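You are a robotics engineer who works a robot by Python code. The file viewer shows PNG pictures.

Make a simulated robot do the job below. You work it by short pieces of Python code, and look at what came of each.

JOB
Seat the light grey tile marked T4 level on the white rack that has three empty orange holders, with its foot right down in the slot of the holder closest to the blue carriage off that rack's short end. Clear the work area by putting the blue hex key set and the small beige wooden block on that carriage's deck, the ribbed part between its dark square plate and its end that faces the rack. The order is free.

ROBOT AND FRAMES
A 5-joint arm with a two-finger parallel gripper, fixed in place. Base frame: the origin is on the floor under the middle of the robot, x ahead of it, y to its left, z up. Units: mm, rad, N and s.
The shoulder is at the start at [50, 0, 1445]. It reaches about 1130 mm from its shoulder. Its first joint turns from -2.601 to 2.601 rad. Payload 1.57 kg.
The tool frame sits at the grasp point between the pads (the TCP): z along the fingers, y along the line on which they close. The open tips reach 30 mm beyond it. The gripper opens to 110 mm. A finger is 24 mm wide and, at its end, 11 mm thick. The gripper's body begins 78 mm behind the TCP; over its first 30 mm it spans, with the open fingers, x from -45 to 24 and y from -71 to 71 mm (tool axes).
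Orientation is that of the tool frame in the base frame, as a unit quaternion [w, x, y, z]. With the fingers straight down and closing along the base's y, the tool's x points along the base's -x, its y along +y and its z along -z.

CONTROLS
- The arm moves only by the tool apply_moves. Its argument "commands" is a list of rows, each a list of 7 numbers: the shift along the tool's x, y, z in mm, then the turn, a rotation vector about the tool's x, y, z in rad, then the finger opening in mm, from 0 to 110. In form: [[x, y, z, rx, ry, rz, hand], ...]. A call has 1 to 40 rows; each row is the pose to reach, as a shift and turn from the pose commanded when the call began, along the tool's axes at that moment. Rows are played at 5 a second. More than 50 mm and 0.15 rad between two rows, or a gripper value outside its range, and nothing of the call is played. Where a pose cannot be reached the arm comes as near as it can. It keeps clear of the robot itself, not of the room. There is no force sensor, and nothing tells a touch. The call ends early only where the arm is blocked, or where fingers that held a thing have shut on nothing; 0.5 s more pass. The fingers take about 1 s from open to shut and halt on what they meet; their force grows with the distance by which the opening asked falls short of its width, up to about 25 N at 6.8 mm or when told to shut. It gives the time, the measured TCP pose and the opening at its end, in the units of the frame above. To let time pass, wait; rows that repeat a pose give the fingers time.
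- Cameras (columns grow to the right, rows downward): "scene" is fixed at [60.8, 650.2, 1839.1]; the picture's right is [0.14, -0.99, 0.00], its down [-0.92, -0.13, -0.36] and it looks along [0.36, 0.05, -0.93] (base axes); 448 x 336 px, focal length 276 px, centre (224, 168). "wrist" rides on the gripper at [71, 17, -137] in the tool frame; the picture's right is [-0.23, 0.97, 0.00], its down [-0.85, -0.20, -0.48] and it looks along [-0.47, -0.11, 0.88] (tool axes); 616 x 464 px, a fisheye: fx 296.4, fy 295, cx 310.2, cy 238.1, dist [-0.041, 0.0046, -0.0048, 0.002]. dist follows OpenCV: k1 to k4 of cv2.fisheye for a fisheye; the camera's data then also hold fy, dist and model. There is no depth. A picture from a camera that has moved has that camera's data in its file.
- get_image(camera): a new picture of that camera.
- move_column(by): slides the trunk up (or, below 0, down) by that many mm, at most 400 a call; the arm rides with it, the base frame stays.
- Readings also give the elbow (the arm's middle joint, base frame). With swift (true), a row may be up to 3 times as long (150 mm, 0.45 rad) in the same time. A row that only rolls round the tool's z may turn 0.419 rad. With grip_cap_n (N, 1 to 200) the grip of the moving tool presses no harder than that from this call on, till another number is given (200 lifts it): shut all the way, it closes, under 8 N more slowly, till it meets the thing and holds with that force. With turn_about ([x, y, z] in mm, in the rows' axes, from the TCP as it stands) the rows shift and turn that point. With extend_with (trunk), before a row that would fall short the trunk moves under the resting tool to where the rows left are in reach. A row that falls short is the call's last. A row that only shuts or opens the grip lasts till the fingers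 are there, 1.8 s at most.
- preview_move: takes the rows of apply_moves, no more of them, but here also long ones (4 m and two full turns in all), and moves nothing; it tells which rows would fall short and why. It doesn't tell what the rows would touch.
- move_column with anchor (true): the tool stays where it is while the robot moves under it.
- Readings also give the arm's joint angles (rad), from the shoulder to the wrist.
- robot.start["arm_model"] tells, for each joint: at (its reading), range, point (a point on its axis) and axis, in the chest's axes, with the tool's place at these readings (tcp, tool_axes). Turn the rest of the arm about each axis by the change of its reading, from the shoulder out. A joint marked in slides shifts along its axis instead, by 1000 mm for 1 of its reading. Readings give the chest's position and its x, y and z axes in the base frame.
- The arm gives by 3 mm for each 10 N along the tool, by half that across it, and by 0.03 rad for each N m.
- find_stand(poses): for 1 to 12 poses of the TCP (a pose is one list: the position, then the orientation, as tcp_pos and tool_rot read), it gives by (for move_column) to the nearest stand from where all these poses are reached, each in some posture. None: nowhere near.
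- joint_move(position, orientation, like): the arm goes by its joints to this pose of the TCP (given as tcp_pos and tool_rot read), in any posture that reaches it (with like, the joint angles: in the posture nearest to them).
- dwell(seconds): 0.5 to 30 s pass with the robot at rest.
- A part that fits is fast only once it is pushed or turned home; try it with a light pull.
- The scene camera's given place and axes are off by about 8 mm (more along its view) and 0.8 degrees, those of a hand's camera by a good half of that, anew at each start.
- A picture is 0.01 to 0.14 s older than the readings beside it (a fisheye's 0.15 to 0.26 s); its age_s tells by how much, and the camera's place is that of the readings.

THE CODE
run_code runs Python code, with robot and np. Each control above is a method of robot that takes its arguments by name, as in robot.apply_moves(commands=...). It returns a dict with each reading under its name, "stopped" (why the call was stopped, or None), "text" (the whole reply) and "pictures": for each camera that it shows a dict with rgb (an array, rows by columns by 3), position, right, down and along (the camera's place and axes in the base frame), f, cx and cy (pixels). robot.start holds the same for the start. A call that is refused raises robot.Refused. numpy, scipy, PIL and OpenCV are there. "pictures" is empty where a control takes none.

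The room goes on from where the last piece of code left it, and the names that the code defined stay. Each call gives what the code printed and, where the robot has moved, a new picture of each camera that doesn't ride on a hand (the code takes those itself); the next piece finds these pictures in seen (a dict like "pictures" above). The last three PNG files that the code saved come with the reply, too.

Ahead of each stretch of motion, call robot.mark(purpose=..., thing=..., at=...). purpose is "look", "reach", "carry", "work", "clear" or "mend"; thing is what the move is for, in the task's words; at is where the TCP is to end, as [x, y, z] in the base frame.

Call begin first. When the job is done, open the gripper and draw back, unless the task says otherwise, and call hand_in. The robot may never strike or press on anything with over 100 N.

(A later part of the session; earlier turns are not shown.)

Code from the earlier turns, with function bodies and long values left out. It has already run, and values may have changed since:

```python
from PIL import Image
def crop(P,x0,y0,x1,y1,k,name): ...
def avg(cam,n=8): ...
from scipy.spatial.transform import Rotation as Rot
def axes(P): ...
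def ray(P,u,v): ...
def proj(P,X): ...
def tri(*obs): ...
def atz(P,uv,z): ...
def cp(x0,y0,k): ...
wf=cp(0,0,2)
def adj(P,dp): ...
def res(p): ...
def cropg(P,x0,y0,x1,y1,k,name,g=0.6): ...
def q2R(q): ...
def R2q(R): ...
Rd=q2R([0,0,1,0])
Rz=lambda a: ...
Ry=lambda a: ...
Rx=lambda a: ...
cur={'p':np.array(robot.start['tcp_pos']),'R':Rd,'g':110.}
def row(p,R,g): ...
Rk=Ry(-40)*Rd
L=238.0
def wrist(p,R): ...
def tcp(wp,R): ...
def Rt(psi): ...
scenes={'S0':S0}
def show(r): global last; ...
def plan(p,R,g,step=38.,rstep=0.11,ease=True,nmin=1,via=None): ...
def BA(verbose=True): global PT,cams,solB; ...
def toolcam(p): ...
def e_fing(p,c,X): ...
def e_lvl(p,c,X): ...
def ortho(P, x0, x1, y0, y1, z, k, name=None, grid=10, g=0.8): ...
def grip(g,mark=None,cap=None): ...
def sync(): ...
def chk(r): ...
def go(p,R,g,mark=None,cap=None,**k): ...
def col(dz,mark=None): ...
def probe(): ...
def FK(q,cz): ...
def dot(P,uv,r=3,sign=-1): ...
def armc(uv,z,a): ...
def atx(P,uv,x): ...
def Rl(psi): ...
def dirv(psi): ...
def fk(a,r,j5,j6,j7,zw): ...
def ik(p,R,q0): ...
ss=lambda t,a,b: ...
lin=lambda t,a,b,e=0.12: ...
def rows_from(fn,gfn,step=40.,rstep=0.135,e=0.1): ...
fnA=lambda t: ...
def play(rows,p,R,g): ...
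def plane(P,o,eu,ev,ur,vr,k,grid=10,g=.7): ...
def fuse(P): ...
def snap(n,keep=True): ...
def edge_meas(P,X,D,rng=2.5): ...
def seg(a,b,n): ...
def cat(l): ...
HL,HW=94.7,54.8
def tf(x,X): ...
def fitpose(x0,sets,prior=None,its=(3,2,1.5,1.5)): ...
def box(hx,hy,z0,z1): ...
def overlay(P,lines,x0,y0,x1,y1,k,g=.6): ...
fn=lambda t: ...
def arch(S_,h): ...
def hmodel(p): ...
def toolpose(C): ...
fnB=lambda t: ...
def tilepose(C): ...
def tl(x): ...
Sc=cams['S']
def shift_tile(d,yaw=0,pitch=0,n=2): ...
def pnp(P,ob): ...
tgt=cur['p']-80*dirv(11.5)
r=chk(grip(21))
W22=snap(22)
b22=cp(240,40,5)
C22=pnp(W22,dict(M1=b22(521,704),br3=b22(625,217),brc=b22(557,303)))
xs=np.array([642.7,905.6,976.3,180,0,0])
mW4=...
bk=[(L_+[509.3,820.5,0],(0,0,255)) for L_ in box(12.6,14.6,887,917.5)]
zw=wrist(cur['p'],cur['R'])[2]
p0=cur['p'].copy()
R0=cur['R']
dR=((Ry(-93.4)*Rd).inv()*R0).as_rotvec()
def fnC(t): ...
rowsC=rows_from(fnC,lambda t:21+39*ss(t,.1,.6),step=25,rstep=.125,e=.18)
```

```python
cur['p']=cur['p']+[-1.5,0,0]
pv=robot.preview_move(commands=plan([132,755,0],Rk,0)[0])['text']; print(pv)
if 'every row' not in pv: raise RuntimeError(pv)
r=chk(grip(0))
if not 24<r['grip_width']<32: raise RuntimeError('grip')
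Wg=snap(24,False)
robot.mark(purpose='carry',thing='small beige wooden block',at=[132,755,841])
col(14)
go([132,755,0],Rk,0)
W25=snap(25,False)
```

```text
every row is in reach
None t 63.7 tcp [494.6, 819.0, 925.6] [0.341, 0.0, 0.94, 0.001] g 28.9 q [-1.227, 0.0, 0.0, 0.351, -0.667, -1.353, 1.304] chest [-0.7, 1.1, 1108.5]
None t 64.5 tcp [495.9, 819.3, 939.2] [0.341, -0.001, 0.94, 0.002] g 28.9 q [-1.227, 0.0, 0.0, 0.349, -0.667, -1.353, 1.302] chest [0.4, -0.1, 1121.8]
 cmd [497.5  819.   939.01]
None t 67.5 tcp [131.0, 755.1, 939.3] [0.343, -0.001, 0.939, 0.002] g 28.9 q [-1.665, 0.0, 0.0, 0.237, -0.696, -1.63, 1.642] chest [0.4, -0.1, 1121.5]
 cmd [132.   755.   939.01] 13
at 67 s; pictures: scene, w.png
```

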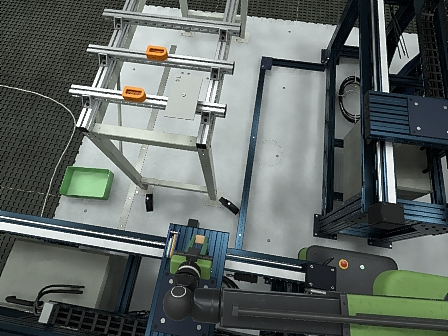

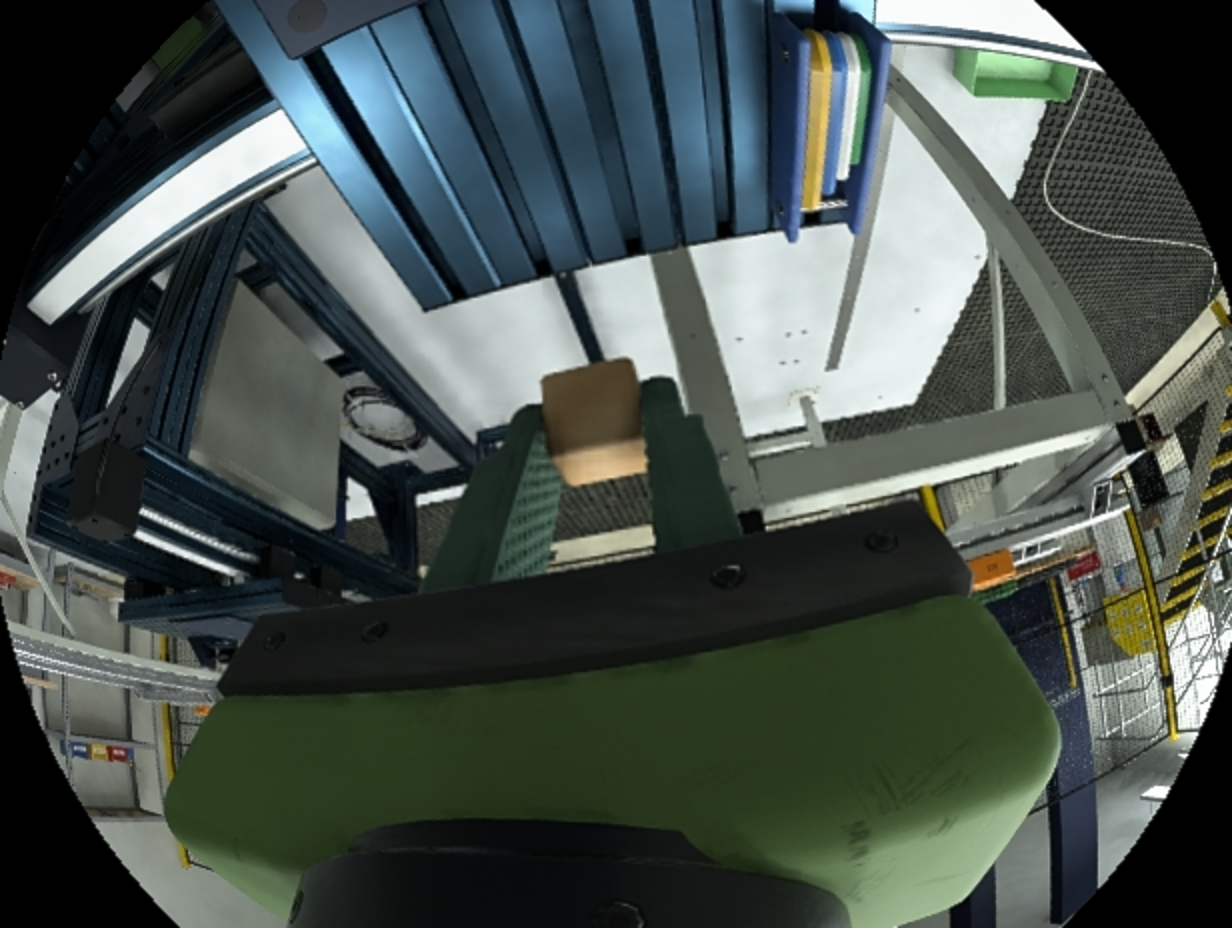

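```python
col(-97.8)
W26=snap(26,False)
print(atz(adj(W26,solB.x[6:12]),wf(585,365),804.2)-W26['tp'],atz(adj(Wg,solB.x[6:12]),wf(585,365),888.3)-Wg['tp'])
```

```text
None t 69.0 tcp [131.6, 753.9, 841.4] [0.343, -0.001, 0.939, 0.002] g 28.9 q [-1.665, 0.0, 0.0, 0.237, -0.696, -1.63, 1.642] chest [-0.2, -0.6, 1023.9]
 cmd [132.   755.   841.21]
[  4.92  -0.12 -36.85] [  5.21  -0.26 -37.17]
at 69 s; pictures: scene, w.png
```

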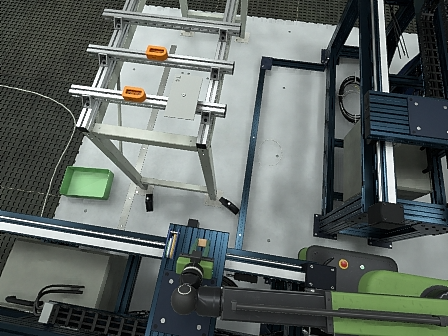

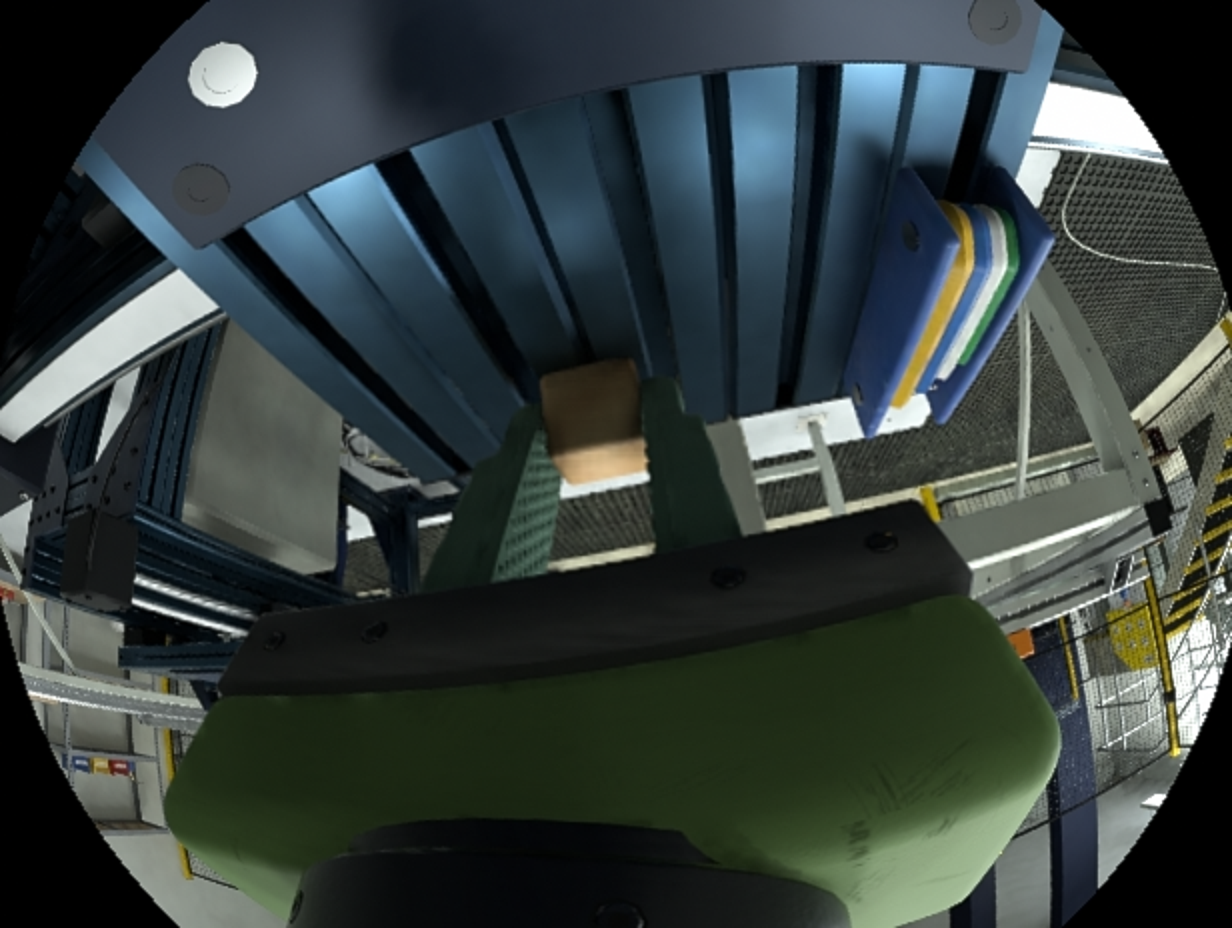

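```python
robot.mark(purpose='clear',thing='small beige wooden block',at=[132,755,981])
r=chk(grip(75))
if r['grip_width']<60: raise RuntimeError('not open')
col(140)
W27=snap(27,False); S27=dict(Sc,rgb=scenes['S27']['rgb'])
Image.fromarray(overlay(S27,tl(xs)[:12],60,0,300,336,4,.9)).save('a.png')
ortho(adj(W27,solB.x[6:12]),20,230,650,910,804,4,'b.png',20,.7);
```

```text
None t 69.8 tcp [131.5, 754.0, 841.6] [0.343, -0.001, 0.939, 0.001] g 75.1 q [-1.665, 0.0, 0.0, 0.237, -0.695, -1.63, 1.642] chest [-0.1, -0.4, 1024.4]
None t 71.9 tcp [130.8, 754.3, 980.8] [0.343, -0.001, 0.939, 0.001] g 75.1 q [-1.665, 0.0, 0.0, 0.237, -0.695, -1.63, 1.642] chest [-0.9, 1.0, 1163.3]
 cmd [132.   755.   981.21]
at 72 s; pictures: scene, w.png, a.png, b.png
```

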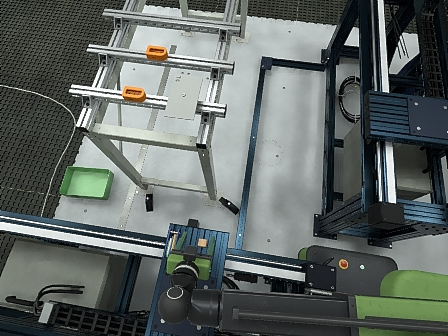

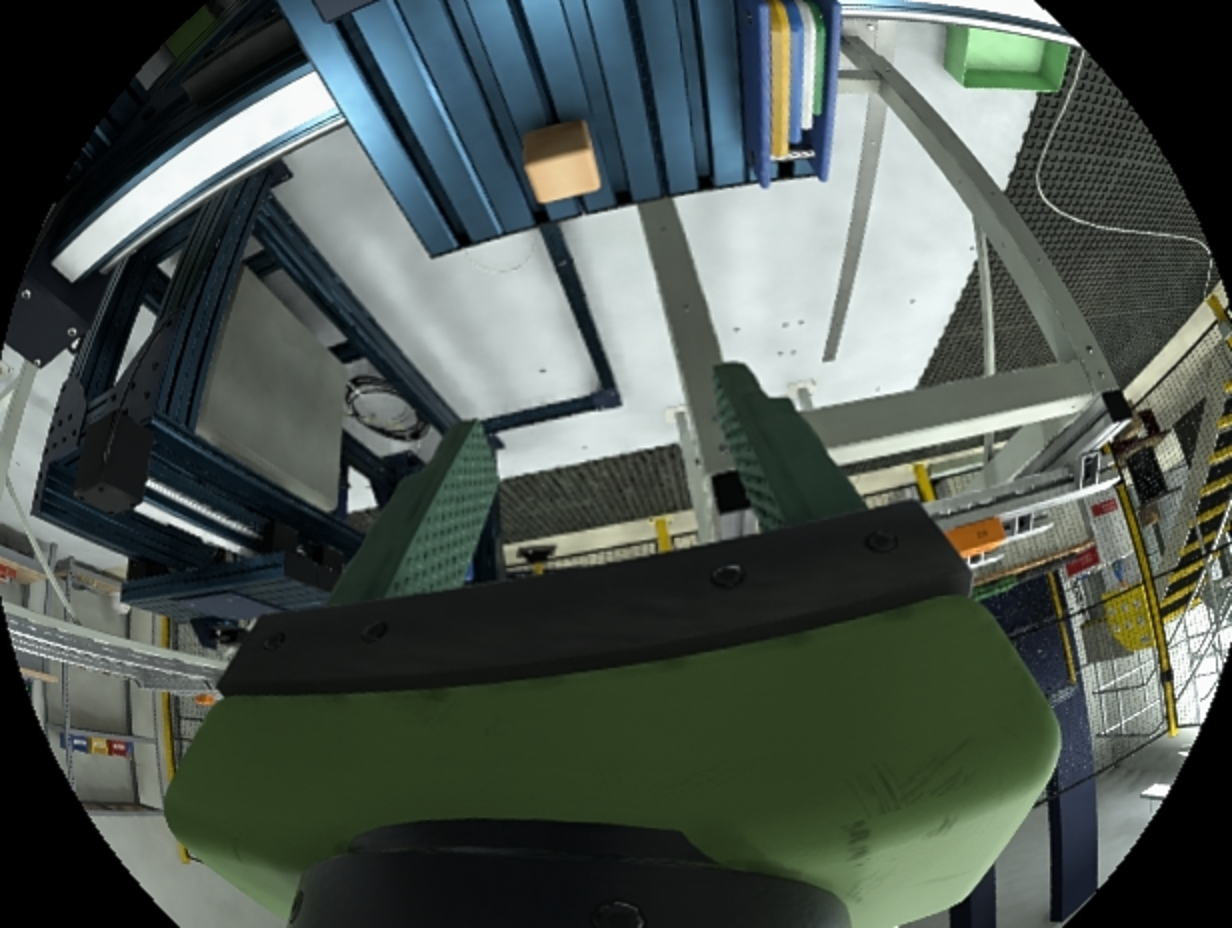

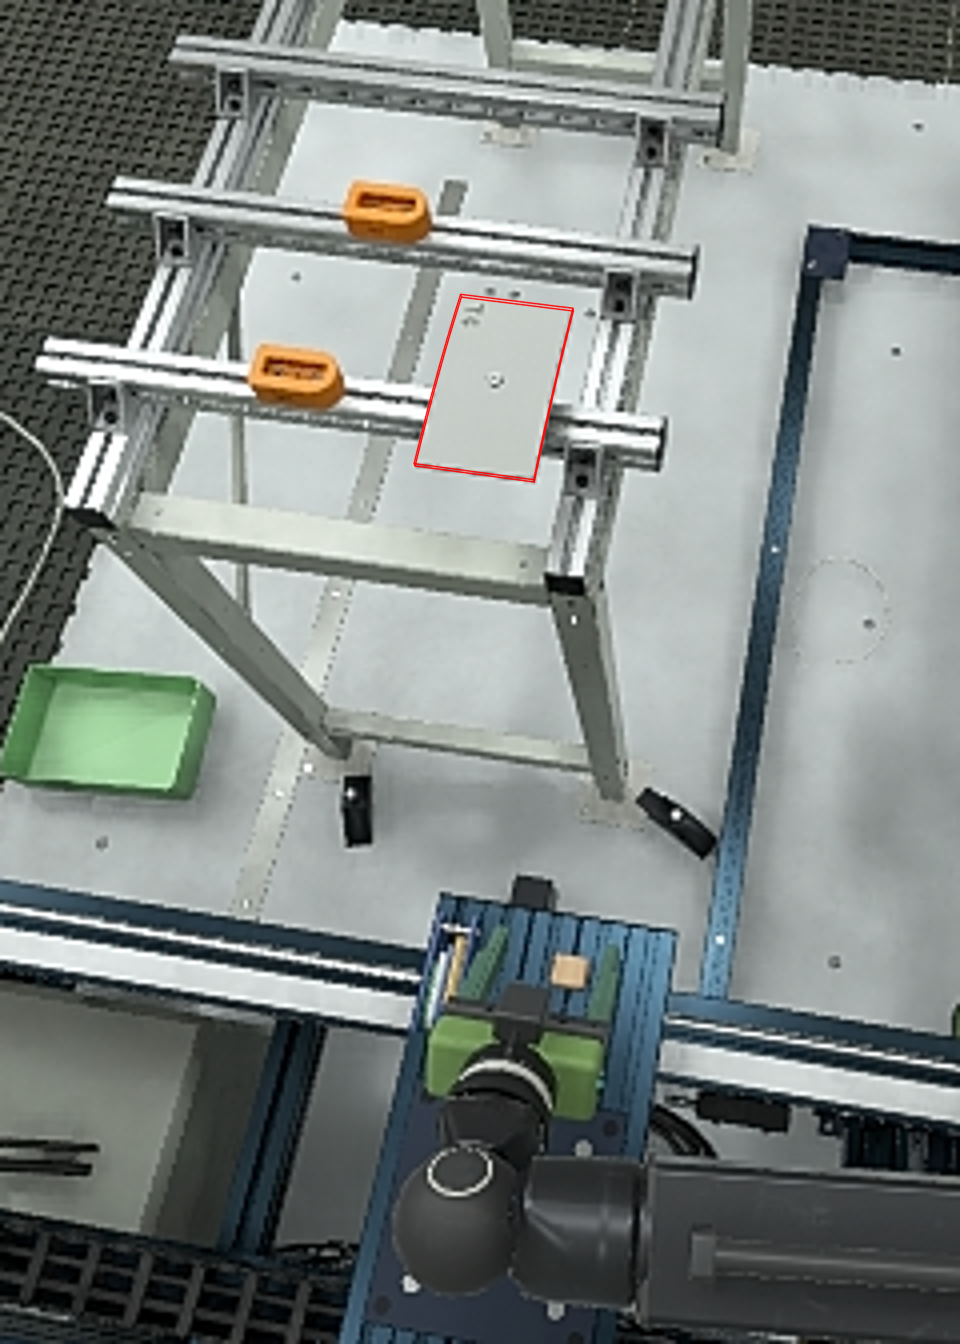

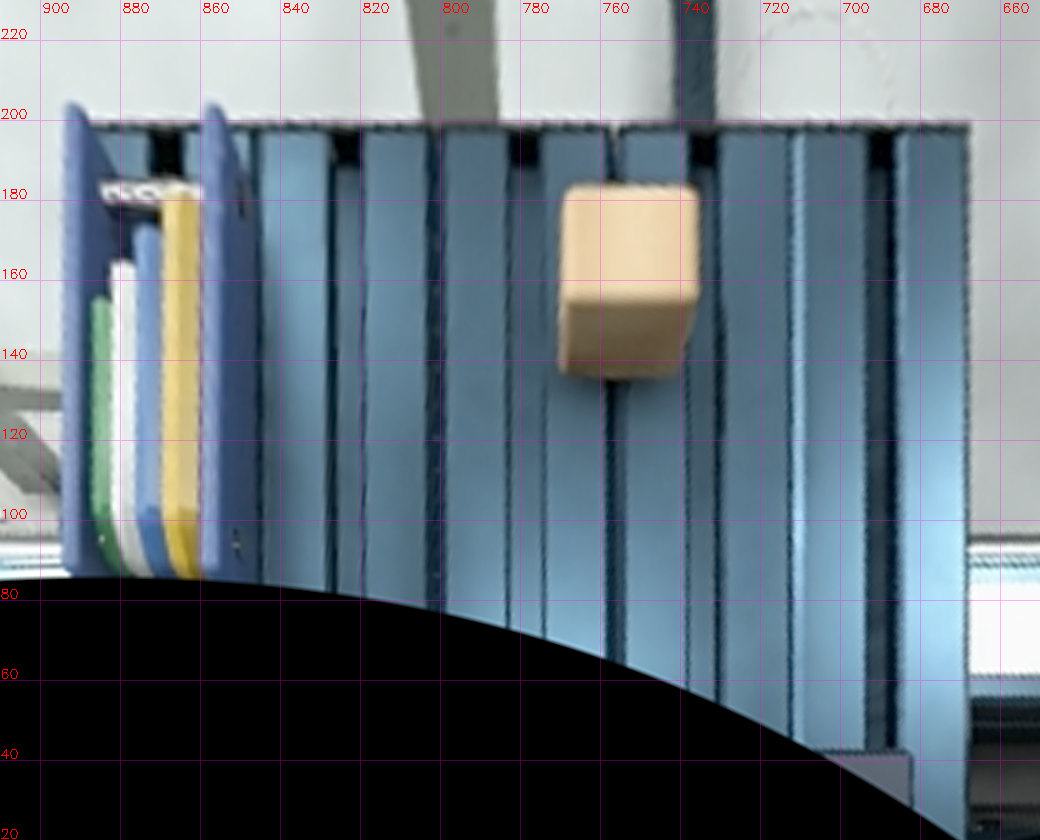

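Request:
hand_in()

```text
Handed in.
```

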